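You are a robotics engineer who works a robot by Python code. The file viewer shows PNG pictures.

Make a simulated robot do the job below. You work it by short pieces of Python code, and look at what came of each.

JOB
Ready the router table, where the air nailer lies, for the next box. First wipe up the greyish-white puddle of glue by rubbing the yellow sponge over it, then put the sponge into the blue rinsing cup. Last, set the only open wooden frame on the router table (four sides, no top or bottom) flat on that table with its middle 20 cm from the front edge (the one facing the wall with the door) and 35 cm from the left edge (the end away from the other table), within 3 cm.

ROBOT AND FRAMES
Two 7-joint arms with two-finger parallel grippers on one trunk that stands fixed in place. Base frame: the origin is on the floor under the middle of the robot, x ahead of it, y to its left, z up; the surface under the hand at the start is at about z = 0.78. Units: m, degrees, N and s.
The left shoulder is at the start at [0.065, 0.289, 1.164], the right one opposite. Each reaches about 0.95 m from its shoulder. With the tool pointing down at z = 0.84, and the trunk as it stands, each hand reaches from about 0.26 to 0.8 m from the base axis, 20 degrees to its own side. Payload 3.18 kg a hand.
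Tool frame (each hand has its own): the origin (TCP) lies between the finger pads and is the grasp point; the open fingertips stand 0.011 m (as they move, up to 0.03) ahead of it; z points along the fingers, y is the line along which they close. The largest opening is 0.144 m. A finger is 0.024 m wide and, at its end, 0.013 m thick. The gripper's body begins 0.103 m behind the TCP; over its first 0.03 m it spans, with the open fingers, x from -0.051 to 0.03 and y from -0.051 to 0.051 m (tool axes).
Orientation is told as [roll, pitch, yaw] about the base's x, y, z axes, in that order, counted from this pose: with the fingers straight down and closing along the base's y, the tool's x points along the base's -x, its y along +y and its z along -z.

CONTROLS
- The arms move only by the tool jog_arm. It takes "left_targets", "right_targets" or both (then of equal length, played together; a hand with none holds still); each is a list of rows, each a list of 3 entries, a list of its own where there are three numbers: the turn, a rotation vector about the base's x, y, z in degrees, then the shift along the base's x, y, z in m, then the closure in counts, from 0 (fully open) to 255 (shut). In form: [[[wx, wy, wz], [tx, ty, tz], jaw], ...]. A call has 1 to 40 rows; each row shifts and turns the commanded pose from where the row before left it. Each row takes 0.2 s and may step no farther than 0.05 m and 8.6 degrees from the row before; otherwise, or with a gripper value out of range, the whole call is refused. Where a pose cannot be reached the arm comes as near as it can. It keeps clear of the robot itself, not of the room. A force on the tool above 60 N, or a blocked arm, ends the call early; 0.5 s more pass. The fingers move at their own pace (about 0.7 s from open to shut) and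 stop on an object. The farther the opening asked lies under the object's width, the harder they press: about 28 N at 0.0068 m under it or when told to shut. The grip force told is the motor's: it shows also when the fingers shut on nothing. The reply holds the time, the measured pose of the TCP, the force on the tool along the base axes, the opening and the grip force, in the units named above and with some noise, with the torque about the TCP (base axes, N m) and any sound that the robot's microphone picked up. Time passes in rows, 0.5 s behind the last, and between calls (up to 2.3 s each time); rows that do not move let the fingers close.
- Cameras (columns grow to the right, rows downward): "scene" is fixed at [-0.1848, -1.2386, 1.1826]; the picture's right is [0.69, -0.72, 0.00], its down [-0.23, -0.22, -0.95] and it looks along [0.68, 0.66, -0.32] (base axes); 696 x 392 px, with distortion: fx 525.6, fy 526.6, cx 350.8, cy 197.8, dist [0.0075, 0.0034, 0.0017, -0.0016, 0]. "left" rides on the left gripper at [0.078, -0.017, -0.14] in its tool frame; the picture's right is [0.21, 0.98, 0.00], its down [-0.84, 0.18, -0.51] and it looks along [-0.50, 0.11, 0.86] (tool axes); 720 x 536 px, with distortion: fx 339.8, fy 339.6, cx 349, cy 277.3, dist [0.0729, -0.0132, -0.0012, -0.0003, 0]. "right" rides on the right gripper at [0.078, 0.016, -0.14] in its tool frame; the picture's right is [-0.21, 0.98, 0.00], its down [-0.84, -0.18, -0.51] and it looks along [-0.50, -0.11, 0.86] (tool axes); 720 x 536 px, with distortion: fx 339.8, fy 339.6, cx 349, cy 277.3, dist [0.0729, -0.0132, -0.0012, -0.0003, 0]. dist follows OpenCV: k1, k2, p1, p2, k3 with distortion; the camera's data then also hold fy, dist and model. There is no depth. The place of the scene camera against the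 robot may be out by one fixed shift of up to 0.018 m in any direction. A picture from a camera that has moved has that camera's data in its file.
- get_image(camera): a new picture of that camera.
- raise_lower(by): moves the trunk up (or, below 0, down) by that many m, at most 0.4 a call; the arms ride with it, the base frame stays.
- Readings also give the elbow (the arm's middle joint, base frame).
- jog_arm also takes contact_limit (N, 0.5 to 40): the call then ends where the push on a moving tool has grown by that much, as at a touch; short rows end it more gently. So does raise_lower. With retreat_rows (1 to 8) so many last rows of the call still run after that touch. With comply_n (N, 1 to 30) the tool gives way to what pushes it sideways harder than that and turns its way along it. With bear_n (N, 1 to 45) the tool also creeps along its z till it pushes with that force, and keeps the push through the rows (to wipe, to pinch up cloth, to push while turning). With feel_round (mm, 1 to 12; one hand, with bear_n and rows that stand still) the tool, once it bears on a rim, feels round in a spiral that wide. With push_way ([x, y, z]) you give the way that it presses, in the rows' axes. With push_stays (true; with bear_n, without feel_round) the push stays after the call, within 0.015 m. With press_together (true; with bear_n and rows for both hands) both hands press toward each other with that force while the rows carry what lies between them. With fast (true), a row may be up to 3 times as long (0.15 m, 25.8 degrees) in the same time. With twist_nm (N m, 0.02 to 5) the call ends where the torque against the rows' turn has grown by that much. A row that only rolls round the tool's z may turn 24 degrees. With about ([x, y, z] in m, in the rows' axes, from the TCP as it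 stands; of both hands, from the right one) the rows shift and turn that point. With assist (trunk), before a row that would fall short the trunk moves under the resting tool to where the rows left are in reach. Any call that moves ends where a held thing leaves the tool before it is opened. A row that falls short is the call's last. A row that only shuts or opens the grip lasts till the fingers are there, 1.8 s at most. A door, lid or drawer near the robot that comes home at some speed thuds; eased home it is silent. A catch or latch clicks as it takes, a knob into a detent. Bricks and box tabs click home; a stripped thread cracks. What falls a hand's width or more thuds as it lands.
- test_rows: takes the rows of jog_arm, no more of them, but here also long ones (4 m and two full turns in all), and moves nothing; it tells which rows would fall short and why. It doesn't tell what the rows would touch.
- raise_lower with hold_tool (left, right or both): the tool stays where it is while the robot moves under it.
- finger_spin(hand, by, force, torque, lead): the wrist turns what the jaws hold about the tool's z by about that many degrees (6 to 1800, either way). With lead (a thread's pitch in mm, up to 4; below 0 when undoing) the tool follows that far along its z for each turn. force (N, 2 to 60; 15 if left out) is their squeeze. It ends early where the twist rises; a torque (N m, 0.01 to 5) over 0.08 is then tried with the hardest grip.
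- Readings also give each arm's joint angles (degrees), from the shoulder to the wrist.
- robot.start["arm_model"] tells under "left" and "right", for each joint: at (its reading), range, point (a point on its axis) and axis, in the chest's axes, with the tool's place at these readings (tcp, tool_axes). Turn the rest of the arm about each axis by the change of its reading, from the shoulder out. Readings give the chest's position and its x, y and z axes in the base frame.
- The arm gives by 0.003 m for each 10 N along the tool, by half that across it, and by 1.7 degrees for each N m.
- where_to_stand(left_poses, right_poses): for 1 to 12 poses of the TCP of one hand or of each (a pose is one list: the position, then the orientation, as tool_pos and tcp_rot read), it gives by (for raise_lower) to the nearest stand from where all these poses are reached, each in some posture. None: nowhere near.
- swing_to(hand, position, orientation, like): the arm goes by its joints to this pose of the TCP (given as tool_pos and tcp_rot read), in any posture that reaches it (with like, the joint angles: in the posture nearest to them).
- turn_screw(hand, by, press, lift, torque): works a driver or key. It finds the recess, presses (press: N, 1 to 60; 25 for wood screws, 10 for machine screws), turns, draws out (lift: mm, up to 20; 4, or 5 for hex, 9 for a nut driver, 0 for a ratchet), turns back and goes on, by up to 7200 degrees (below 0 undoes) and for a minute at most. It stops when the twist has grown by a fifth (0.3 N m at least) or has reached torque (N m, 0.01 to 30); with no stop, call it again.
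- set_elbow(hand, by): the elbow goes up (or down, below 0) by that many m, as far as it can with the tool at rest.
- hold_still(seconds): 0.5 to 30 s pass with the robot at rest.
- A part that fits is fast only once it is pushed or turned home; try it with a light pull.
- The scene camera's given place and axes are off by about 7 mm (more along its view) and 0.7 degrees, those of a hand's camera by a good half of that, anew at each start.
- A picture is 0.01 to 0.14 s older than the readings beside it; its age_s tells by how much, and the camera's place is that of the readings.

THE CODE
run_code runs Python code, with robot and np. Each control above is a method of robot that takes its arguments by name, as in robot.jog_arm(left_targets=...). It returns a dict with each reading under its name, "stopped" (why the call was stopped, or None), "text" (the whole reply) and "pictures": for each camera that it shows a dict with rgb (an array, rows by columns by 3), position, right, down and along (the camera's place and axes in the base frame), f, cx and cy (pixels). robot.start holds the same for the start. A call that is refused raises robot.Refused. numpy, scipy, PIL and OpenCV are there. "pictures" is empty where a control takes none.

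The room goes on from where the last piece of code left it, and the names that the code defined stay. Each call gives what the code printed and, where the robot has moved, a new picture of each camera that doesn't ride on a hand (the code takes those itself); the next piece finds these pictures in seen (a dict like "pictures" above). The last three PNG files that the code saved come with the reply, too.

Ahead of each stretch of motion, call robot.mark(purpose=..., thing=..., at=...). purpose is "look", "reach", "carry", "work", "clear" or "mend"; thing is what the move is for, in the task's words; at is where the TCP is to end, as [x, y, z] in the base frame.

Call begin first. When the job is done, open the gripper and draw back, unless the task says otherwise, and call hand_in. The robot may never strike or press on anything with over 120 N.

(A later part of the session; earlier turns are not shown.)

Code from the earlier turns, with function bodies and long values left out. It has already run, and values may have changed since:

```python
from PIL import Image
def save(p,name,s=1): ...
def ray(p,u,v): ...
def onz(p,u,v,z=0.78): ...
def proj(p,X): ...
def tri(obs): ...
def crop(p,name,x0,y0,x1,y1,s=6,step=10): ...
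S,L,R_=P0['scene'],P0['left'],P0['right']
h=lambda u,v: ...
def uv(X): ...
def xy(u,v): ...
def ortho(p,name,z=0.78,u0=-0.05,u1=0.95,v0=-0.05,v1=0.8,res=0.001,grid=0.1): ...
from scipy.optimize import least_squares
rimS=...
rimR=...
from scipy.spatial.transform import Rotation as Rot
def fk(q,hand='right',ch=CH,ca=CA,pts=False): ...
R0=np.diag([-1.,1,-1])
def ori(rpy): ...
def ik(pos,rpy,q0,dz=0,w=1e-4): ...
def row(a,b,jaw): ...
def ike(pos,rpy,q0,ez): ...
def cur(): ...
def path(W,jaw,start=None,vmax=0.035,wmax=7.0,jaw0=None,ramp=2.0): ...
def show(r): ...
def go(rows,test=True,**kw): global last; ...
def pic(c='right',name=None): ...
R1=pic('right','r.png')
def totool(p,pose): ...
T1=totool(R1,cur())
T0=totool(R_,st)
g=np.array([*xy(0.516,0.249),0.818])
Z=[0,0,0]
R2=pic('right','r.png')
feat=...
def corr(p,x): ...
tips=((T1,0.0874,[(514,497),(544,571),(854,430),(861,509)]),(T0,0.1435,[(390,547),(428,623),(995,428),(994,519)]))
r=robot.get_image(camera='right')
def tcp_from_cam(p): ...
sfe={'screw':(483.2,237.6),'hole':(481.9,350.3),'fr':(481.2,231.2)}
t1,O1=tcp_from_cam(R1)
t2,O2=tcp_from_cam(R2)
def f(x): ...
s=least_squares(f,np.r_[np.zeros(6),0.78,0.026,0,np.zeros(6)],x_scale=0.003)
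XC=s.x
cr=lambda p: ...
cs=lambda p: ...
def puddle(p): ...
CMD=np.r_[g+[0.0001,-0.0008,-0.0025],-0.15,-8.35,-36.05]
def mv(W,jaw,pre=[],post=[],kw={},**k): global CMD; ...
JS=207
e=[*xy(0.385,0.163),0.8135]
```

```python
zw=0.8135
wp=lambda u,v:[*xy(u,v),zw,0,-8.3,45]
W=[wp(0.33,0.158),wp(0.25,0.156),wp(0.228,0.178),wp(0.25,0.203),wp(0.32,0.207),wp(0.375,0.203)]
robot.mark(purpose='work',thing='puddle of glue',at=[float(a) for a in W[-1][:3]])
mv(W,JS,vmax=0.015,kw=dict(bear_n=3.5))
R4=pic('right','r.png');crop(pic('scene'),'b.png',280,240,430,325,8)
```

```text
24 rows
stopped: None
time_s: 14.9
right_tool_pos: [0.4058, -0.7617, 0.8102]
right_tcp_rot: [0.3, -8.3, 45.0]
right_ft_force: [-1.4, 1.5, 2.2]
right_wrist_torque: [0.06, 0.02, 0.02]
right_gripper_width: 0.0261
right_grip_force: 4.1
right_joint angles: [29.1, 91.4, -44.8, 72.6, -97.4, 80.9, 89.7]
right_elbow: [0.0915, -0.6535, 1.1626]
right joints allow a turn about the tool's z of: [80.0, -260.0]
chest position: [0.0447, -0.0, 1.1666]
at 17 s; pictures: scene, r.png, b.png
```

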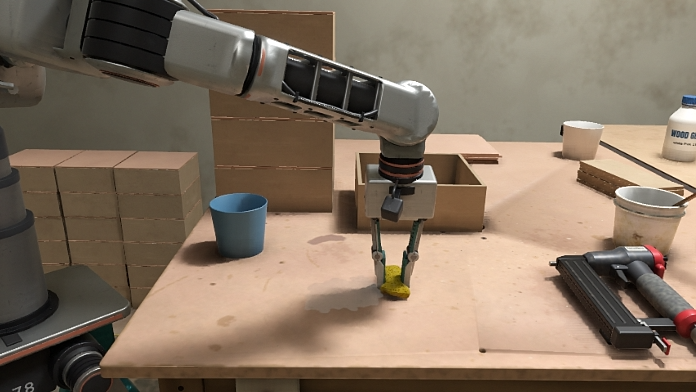

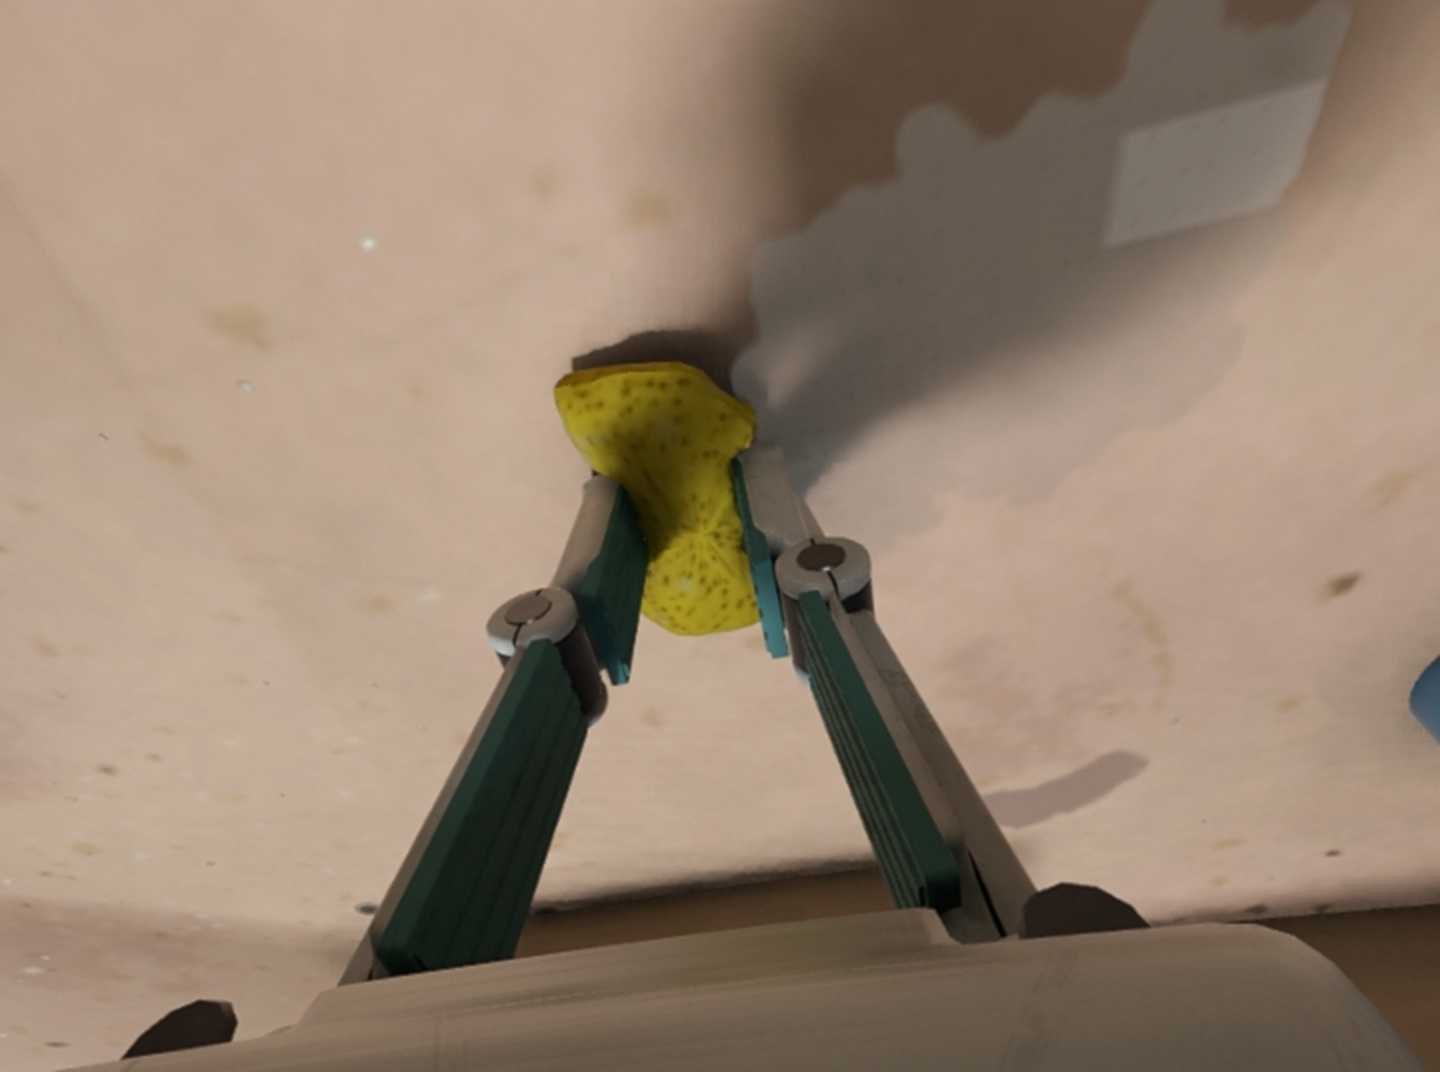

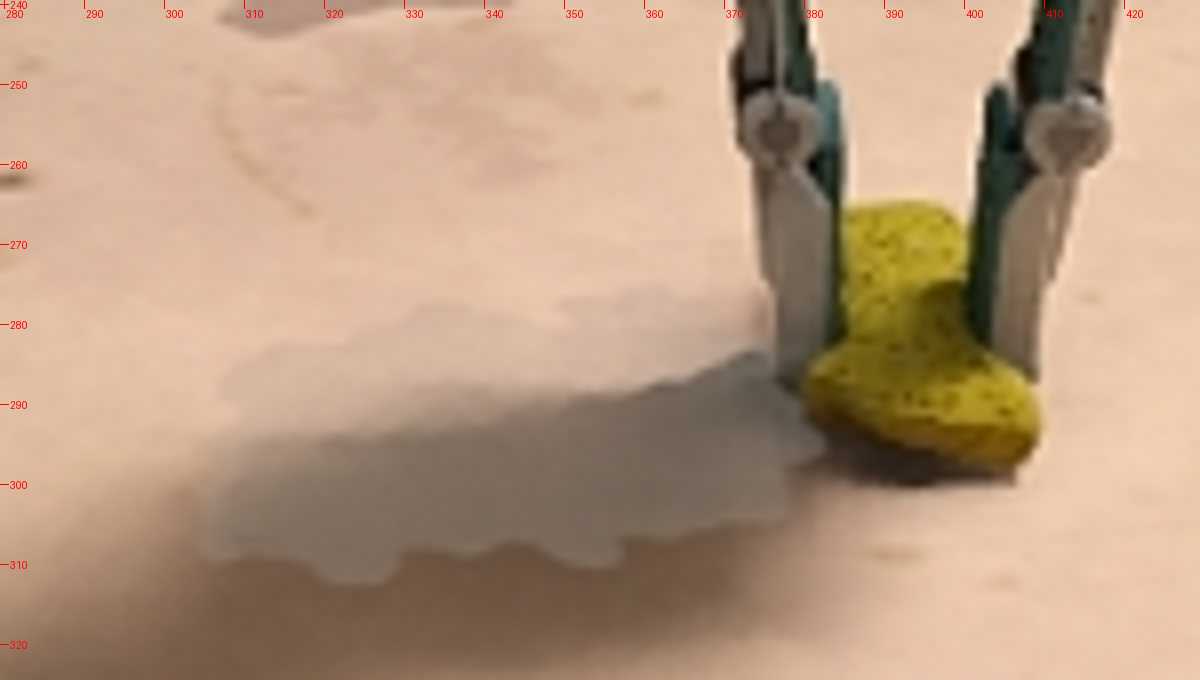

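```python
ortho(cr(R4),'a.png',0.78,0.18,0.44,0.06,0.30,0.0003,0.02)
CMD=cur();CMD[3:]=[0,-8.3,45]
zw=0.811
W=[wp(0.33,0.213),wp(0.25,0.208),wp(0.226,0.18),wp(0.245,0.148),wp(0.34,0.15),wp(0.372,0.168),wp(0.34,0.182),wp(0.215,0.18)]
robot.mark(purpose='work',thing='puddle of glue',at=[float(a) for a in W[-1][:3]])
mv(W,JS,vmax=0.016,kw=dict(bear_n=3.0))
R5=pic('right','r.png');crop(pic('scene'),'b.png',270,240,420,325,8)
```

```text
34 rows
stopped: None
time_s: 25.4
right_tool_pos: [0.2776, -0.6634, 0.809]
right_tcp_rot: [-0.1, -8.2, 45.0]
right_ft_force: [0.0, -1.1, 2.3]
right_wrist_torque: [-0.02, 0.0, 0.01]
right_gripper_width: 0.0261
right_grip_force: 3.2
right_joint angles: [29.6, 116.5, -69.6, 109.9, -78.0, 46.7, 108.1]
right_elbow: [0.0174, -0.6248, 1.2892]
right joints allow a turn about the tool's z of: [160.0, -280.0]
chest position: [0.0449, -0.0002, 1.1666]
at 25 s; pictures: scene, a.png, r.png, b.png
```

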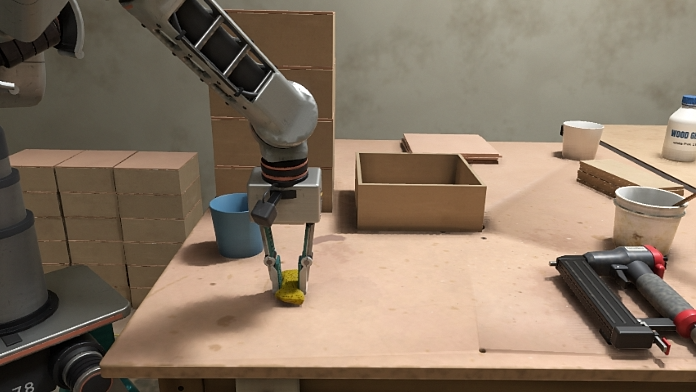

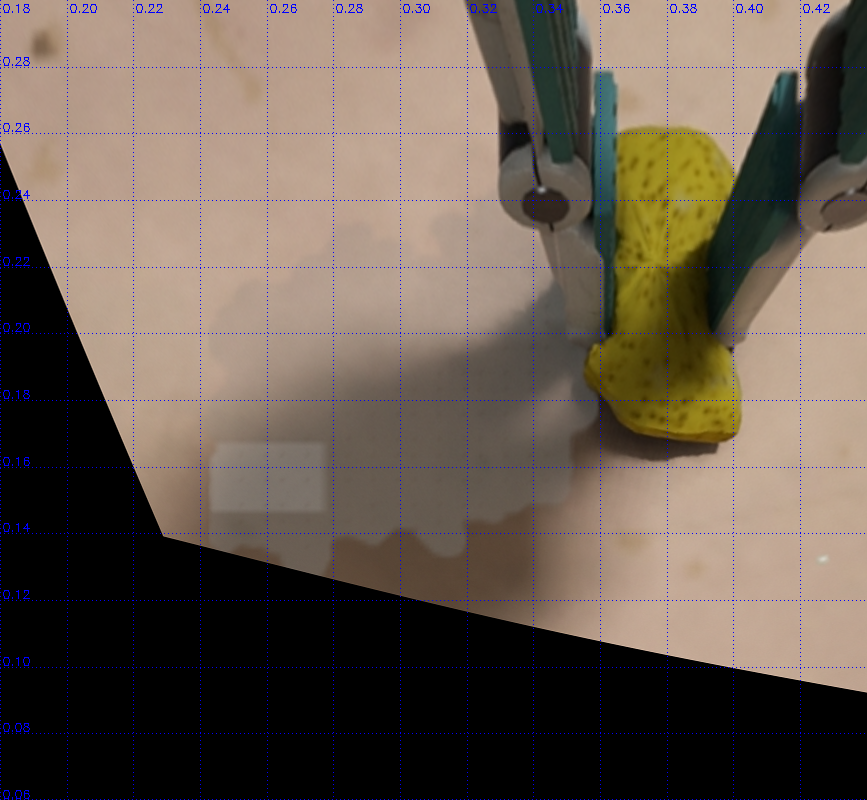

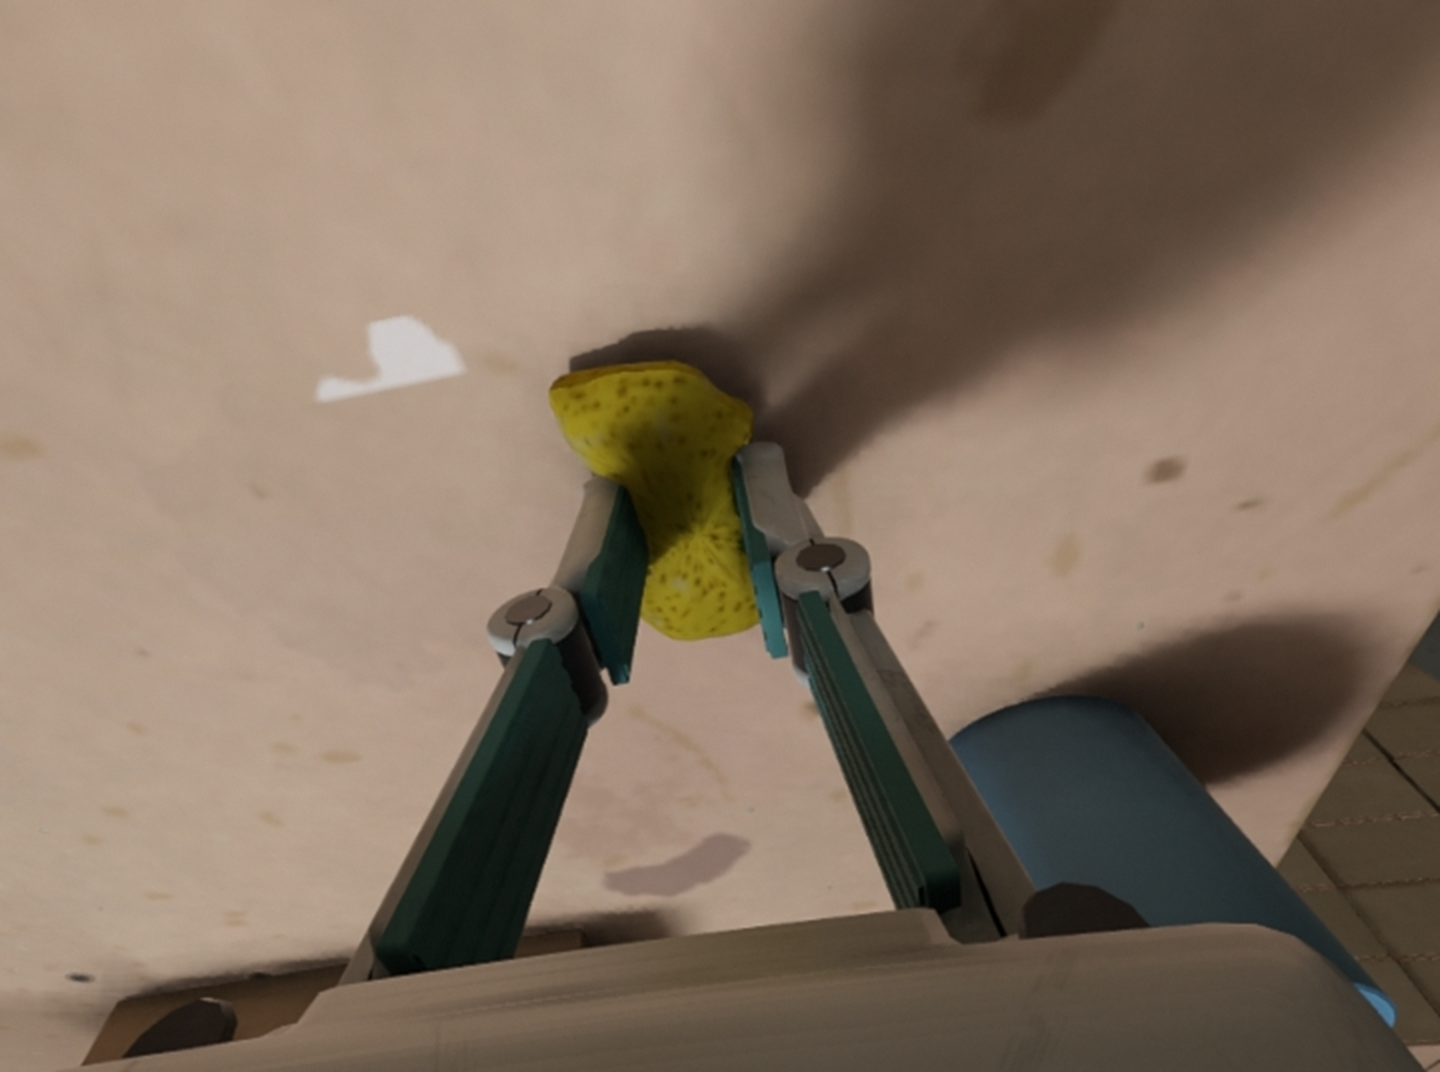

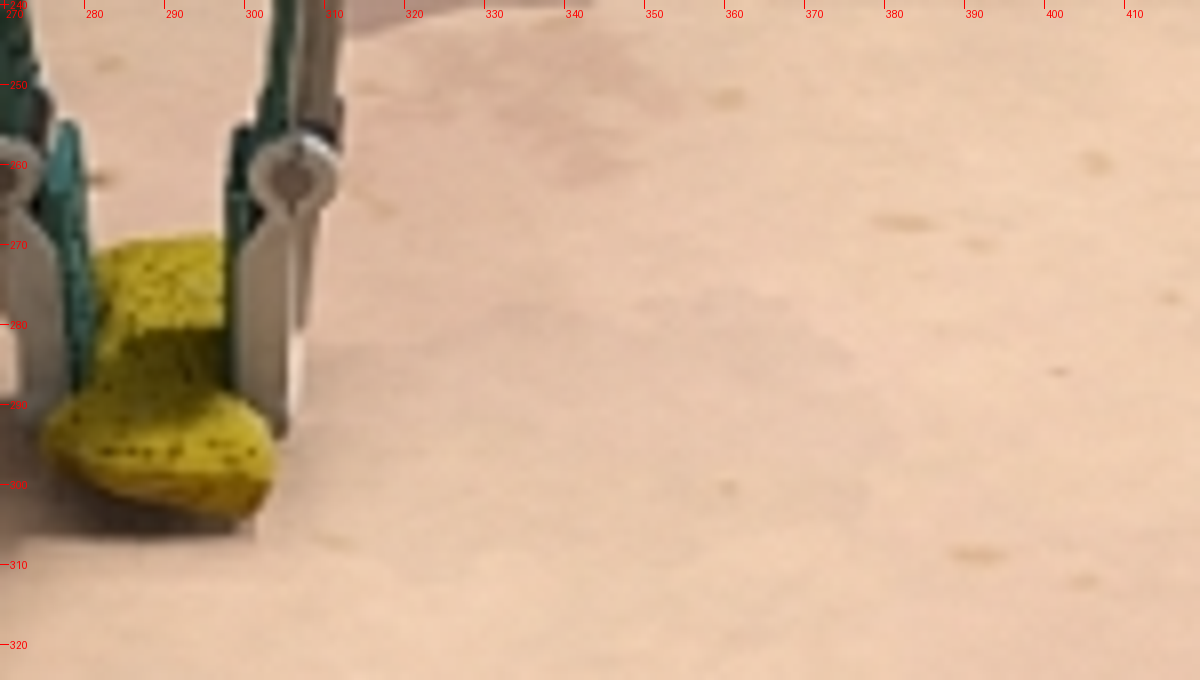

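```python
def avg(c,n=6):
    ps=[pic(c) for _ in range(n)];q=dict(ps[-1]);q['rgb']=np.mean([p['rgb'] for p in ps],0).round();return q
Sa=avg('scene');Ra=avg('right')
def enh(p,name):
    im=ortho(p,None,0.78,0.16,0.44,0.06,0.30,0.0004,0).astype(float)
    m=np.median(im[:,300:].reshape(-1,3),0)
    out=np.clip((im-m)*6+150,0,255).astype(np.uint8);Image.fromarray(np.hstack([im.astype(np.uint8),out])).save(name)
enh(cs(Sa),'a.png');enh(cr(Ra),'b.png')
```

```text
at 25 s; pictures: a.png, b.png
```

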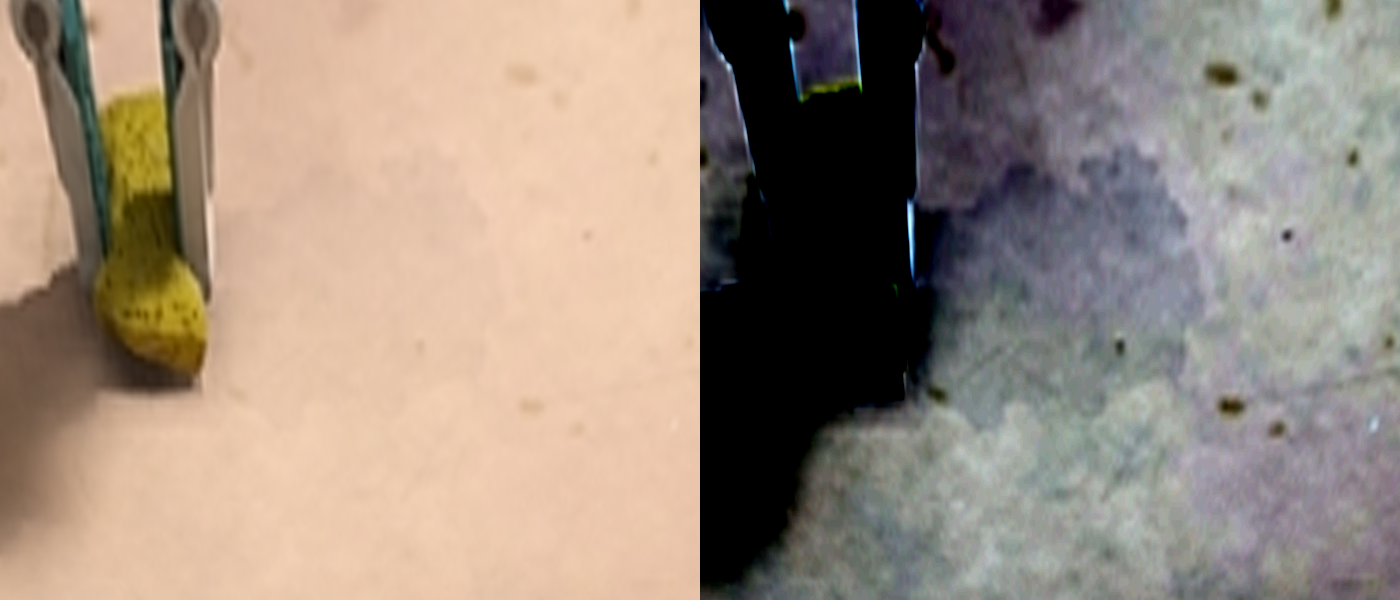

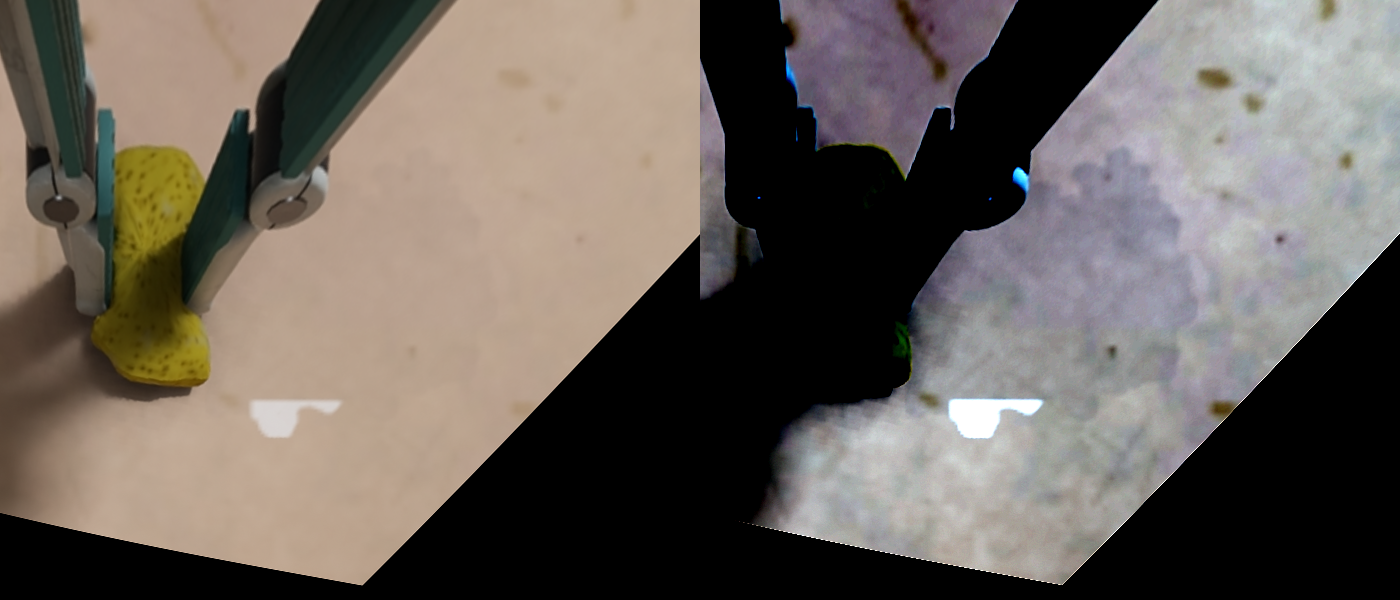

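```python
CMD=cur();CMD[3:]=[0,-8.3,45]
zw=CMD[2];JS=214
W=[wp(0.25,0.148),wp(0.34,0.15),wp(0.37,0.165),wp(0.34,0.172),wp(0.255,0.168),wp(0.228,0.19),wp(0.26,0.215),wp(0.34,0.222),wp(0.372,0.21),wp(0.34,0.202),wp(0.215,0.20)]
robot.mark(purpose='work',thing='puddle of glue',at=[float(a) for a in W[-1][:3]])
print(len(path(W,JS,start=CMD,vmax=0.018)))
mv(W,JS,vmax=0.018,kw=dict(bear_n=3.0))
Sa=avg('scene');Ra=avg('right');save(Ra,'r.png',2);enh(cs(Sa),'a.png');enh(cr(Ra),'b.png')
```

```text
38
38 rows
stopped: None
time_s: 33.6
right_tool_pos: [0.2922, -0.6491, 0.8116]
right_tcp_rot: [0.1, -8.2, 45.1]
right_ft_force: [1.6, -1.0, 4.1]
right_wrist_torque: [-0.1, -0.04, 0.0]
right_gripper_width: 0.0246
right_grip_force: 4.2
right_joint angles: [22.4, 116.6, -63.6, 111.1, -76.4, 44.1, 111.2]
right_elbow: [0.0376, -0.6272, 1.2998]
right joints allow a turn about the tool's z of: [160.0, -280.0]
chest position: [0.0449, -0.0002, 1.1666]
at 34 s; pictures: scene, r.png, a.png, b.png
```

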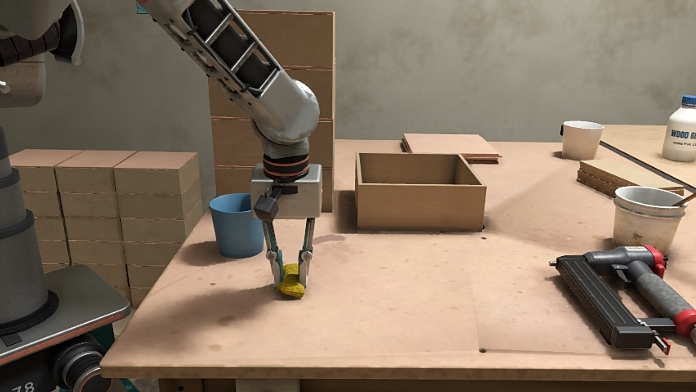

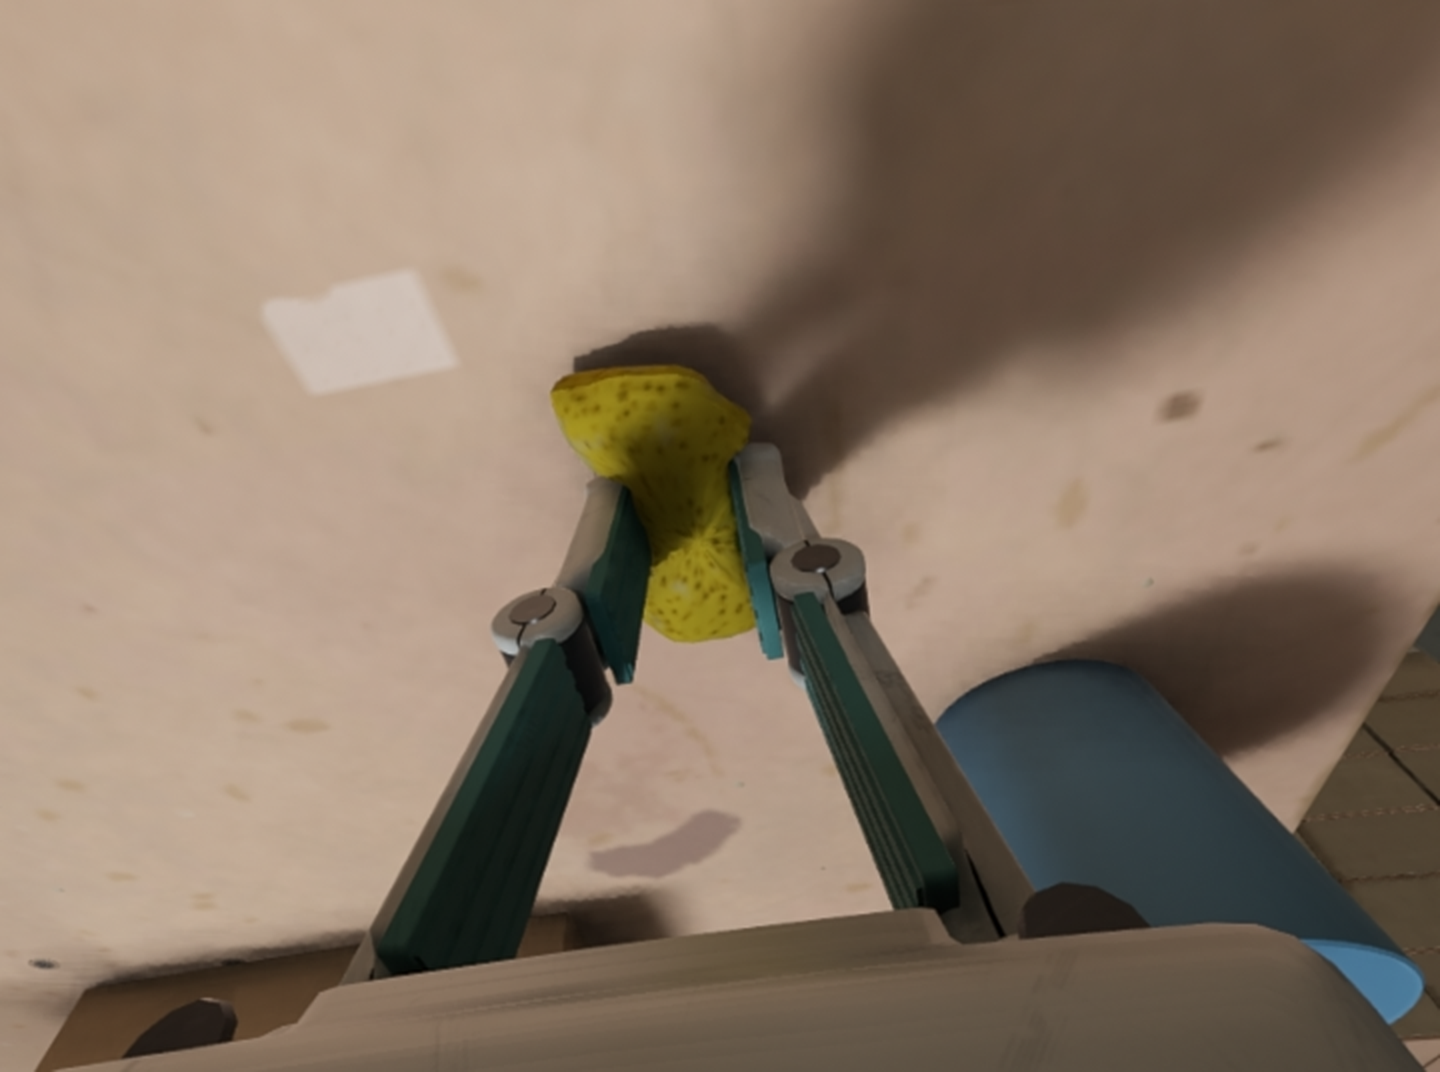

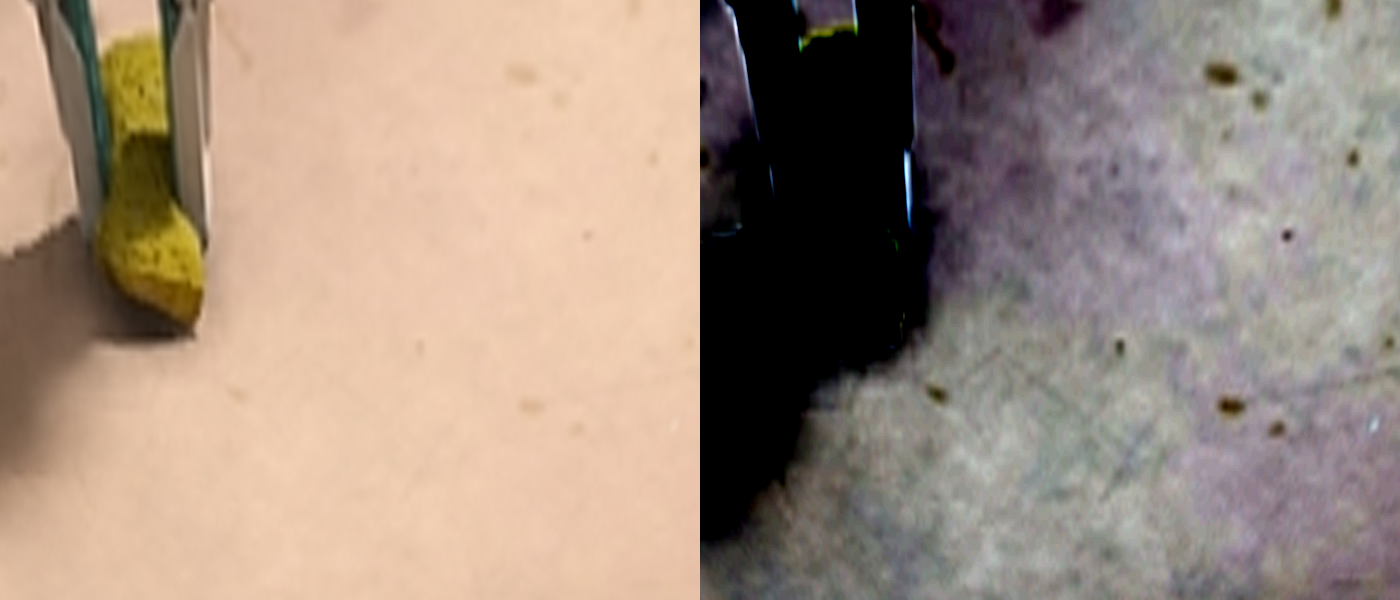

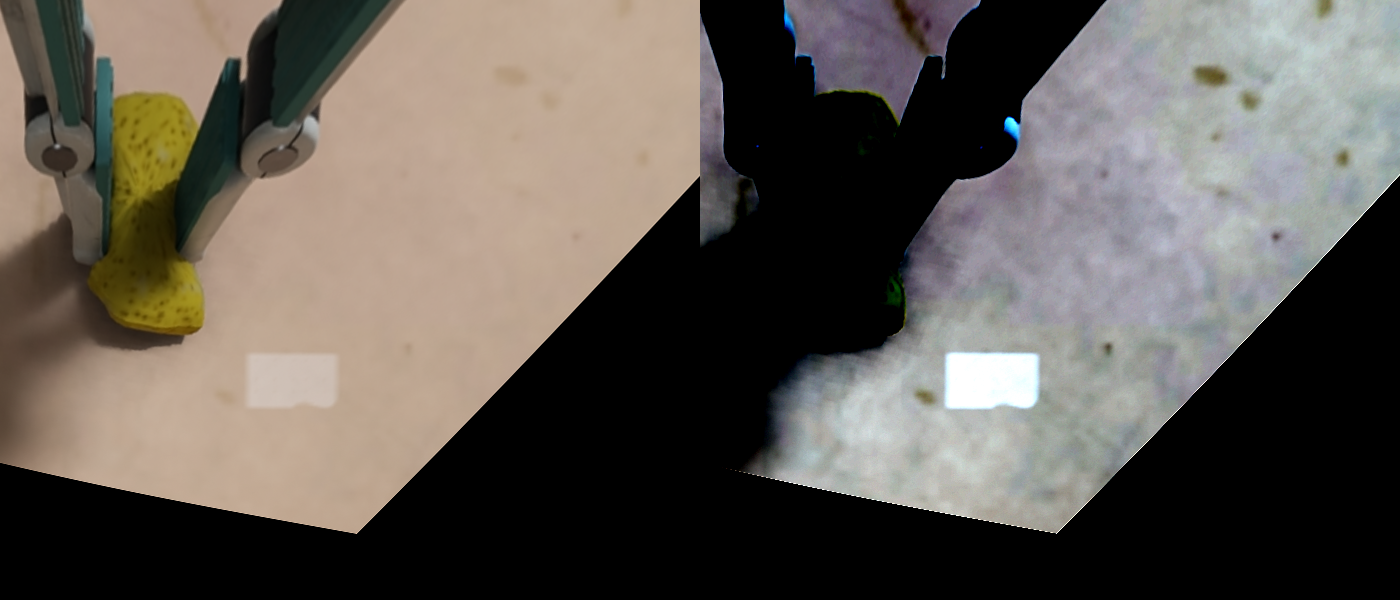

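```python
rimR2=[h(*a) for a in [(1310,941),(1370,945),(1410,960),(1423,985),(1412,1010)]]
def f(q):
    return [np.linalg.norm(onz(cs(S),*a,q[2])[:2]-q[:2])-q[3] for a in rimS]+[2*(np.linalg.norm(onz(cr(R_),*a,q[2])[:2]-q[:2])-q[3]) for a in rimR]+[np.linalg.norm(onz(cr(Ra),*a,q[2])[:2]-q[:2])-q[3] for a in rimR2]
s=least_squares(f,[0.3,-0.5,0.88,0.05]);print('cup rim',s.x.round(4).tolist(),np.abs(s.fun).max(),uv(s.x));cup=s.x
print([round(float(np.linalg.norm(onz(cr(Ra),*h(*a))[:2]-cup[:2])),4) for a in [(950,708),(1000,675),(1075,659),(1130,672)]])
CMD=cur();CMD[3:]=[0,-8.3,45]
robot.mark(purpose='carry',thing='yellow sponge',at=[float(cup[0]),float(cup[1]),0.865])
mv([[*xy(0.21,0.207),0.87,0,-7,45],[*xy(0.185,0.24),0.93,0,-4,45],[*cup[:2],0.935,0,0,45]],JS,vmax=0.03)
R6=pic('right','r.png');S6=avg('scene');crop(S6,'b.png',180,110,300,270,6);enh(cs(S6),'a.png')
```

```text
cup rim [0.3179, -0.4796, 0.8713, 0.0497] 0.004399007421681776 [0.114 0.339]
[0.0364, 0.0376, 0.039, 0.0391]
11 rows
stopped: None
time_s: 36.4
right_tool_pos: [0.3164, -0.4813, 0.9346]
right_tcp_rot: [-0.2, 0.2, 44.8]
right_ft_force: [0.3, -0.7, 0.0]
right_wrist_torque: [0.01, 0.01, -0.03]
right_gripper_width: 0.0238
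right_grip_force: 2.2
right_joint angles: [9.0, 132.9, -27.4, 136.7, -83.1, 55.8, 146.0]
right_elbow: [0.0705, -0.5632, 1.401]
right joints allow a turn about the tool's z of: [30.0, -310.0]
chest position: [0.045, -0.0003, 1.1663]
at 36 s; pictures: scene, r.png, b.png, a.png
```

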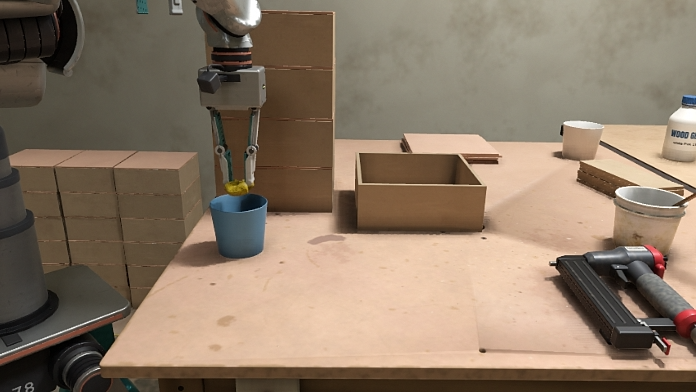

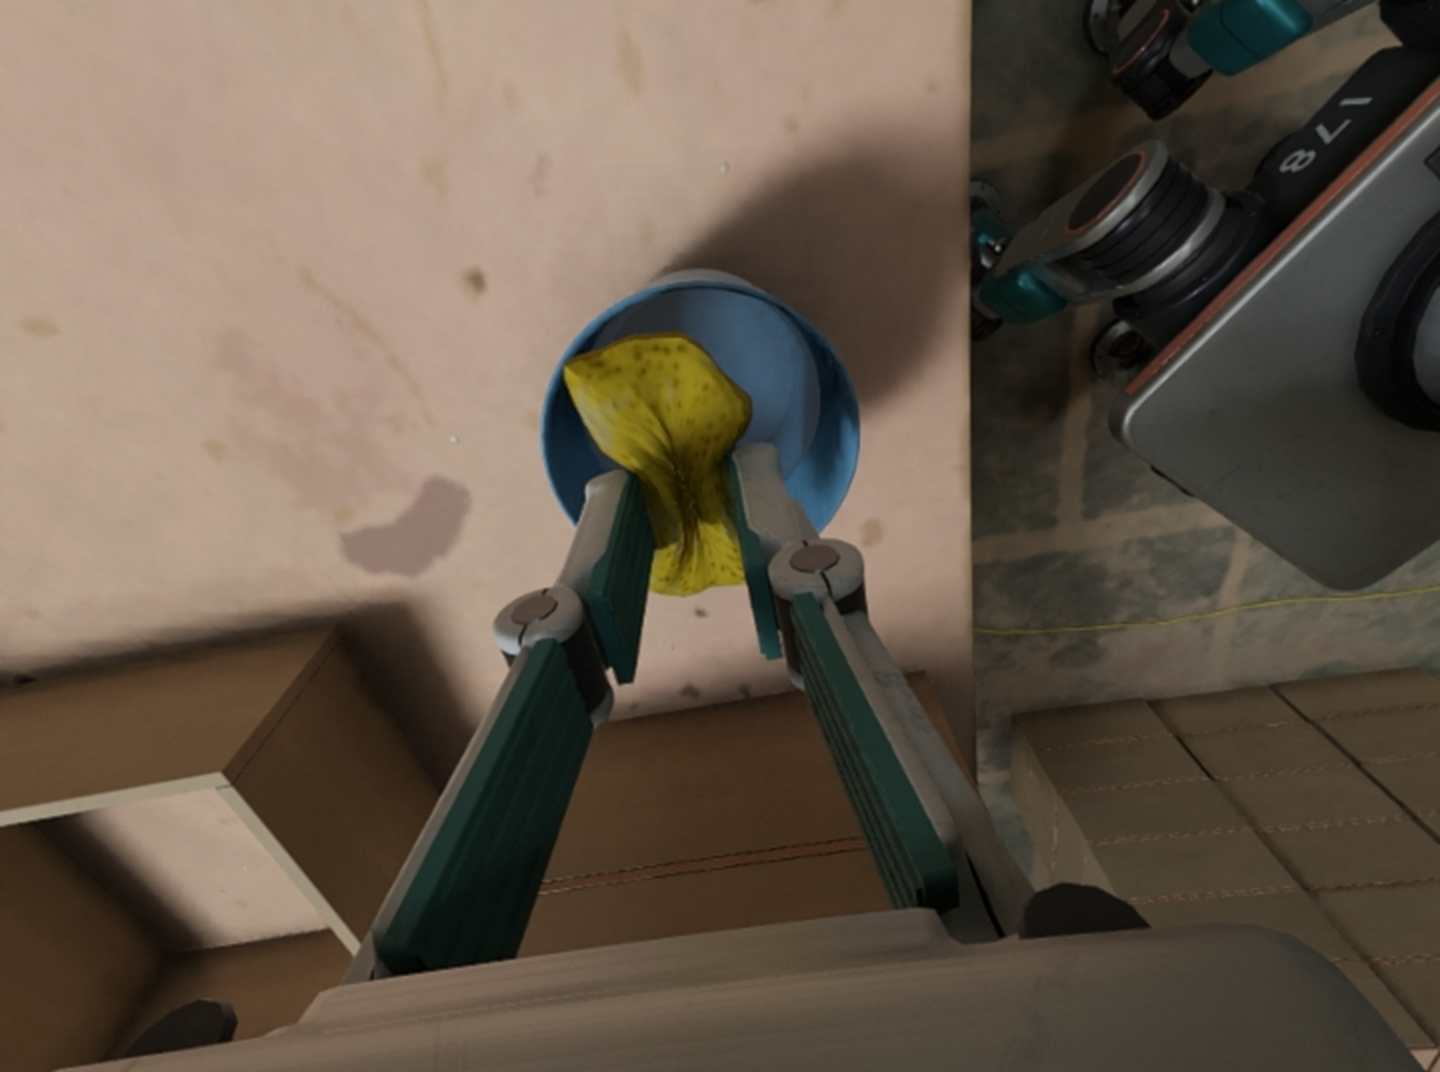

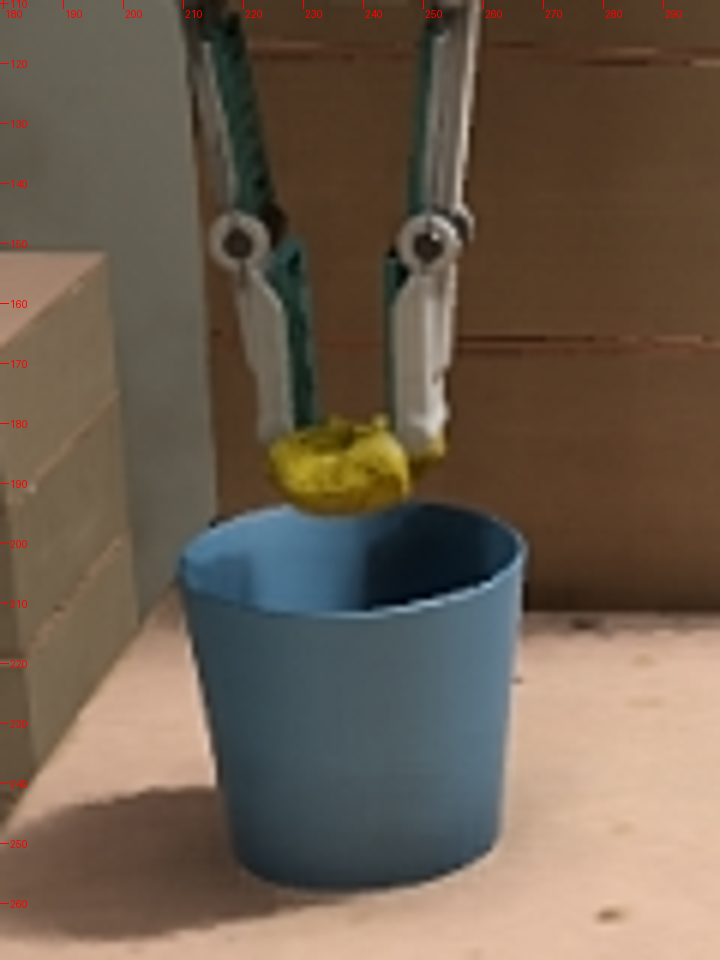

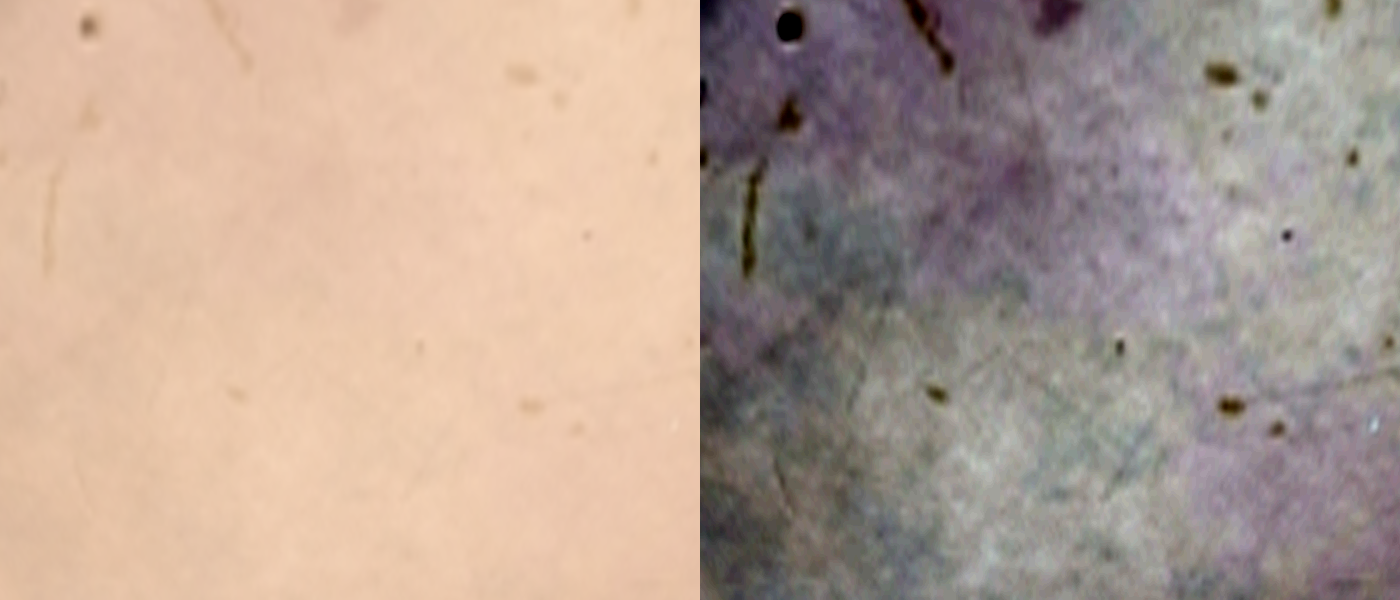

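```python
rim6=[h(*a) for a in [(541,430),(553,370),(600,312),(650,287),(700,280),(760,292),(820,335),(855,395),(860,440),(845,495),(822,532),(555,492),(575,525)]]
def f(q):
    return [np.linalg.norm(onz(cs(S),*a,q[2])[:2]-q[:2])-q[3] for a in rimS]+[3*(np.linalg.norm(onz(cr(R6),*a,q[2])[:2]-q[:2])-q[3]) for a in rim6]
s=least_squares(f,cup);print('cup rim',s.x.round(4).tolist(),uv(s.x),uv(cur()));cup=s.x
for z in (0.80,0.81,0.82,0.83):
    print(z,[round(float(np.linalg.norm(onz(cr(R6),*h(*a),z)[:2]-cup[:2])),4) for a in [(820,400),(810,450),(790,480),(805,345)]],round(0.036+0.012*(z-0.78)/0.092,4))
for z in (0.895,0.90): print([uv(onz(cr(R6),*h(*a),z)).round(4).tolist() for a in [(566,368),(670,334),(751,405),(655,590),(690,595),(742,582)]])
print('left edge',[uv(onz(cr(R6),*h(*a))).round(4).tolist() for a in [(971,10),(970,300),(973,600),(976,780)]])
print('frame',uv(onz(cr(R6),*h(335,628))),uv(onz(cr(R6),*h(222,773),0.872)))
```

```text
cup rim [0.3177, -0.4789, 0.8713, 0.0494] [0.114 0.339] [0.114 0.337]
0.8 [0.0493, 0.0547, 0.0577, 0.0434] 0.0386
0.81 [0.0471, 0.0511, 0.0534, 0.0429] 0.0399
0.82 [0.0451, 0.0477, 0.0492, 0.0426] 0.0412
0.83 [0.0434, 0.0445, 0.045, 0.0425] 0.0425
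[[0.1396, 0.3], [0.1117, 0.2975], [0.0952, 0.3197], [0.1346, 0.3711], [0.1245, 0.3753], [0.1079, 0.374]]
[[0.1383, 0.2988], [0.1112, 0.2964], [0.0952, 0.3179], [0.1335, 0.3679], [0.1237, 0.3719], [0.1075, 0.3707]]
left edge [[0.0028, 0.2473], [0.0027, 0.3372], [0.0031, 0.4862], [0.0046, 0.622]]
frame [0.329 0.432] [0.332 0.434]
at 36 s; pictures: none, as the robot has not moved
```

```python
e=[*xy(0.1128,0.341),0.874]
robot.mark(purpose='carry',thing='yellow sponge',at=[float(a) for a in e])
mv([[*e,0,0,45]],JS,vmax=0.016,post=[[Z,Z,JS],[Z,Z,166]])
R7=pic('right','r.png');crop(pic('scene'),'b.png',180,110,300,270,6)
```

```text
8 rows
stopped: None
time_s: 38.4
right_tool_pos: [0.3171, -0.4776, 0.873]
right_tcp_rot: [0.0, 0.1, 44.9]
right_ft_force: [0.8, 1.2, -0.3]
right_mean force: [0.03, 0.04, -0.03]
right_wrist_torque: [-0.02, -0.03, 0.02]
right_gripper_width: 0.0508
right_grip_force: 0.1
right_joint angles: [-1.7, 127.4, -26.2, 136.7, -94.7, 49.0, 158.3]
right_elbow: [0.1154, -0.5857, 1.3686]
right joints allow a turn about the tool's z of: [10.0, -330.0]
chest position: [0.045, -0.0003, 1.1663]
at 38 s; pictures: scene, r.png, b.png
```

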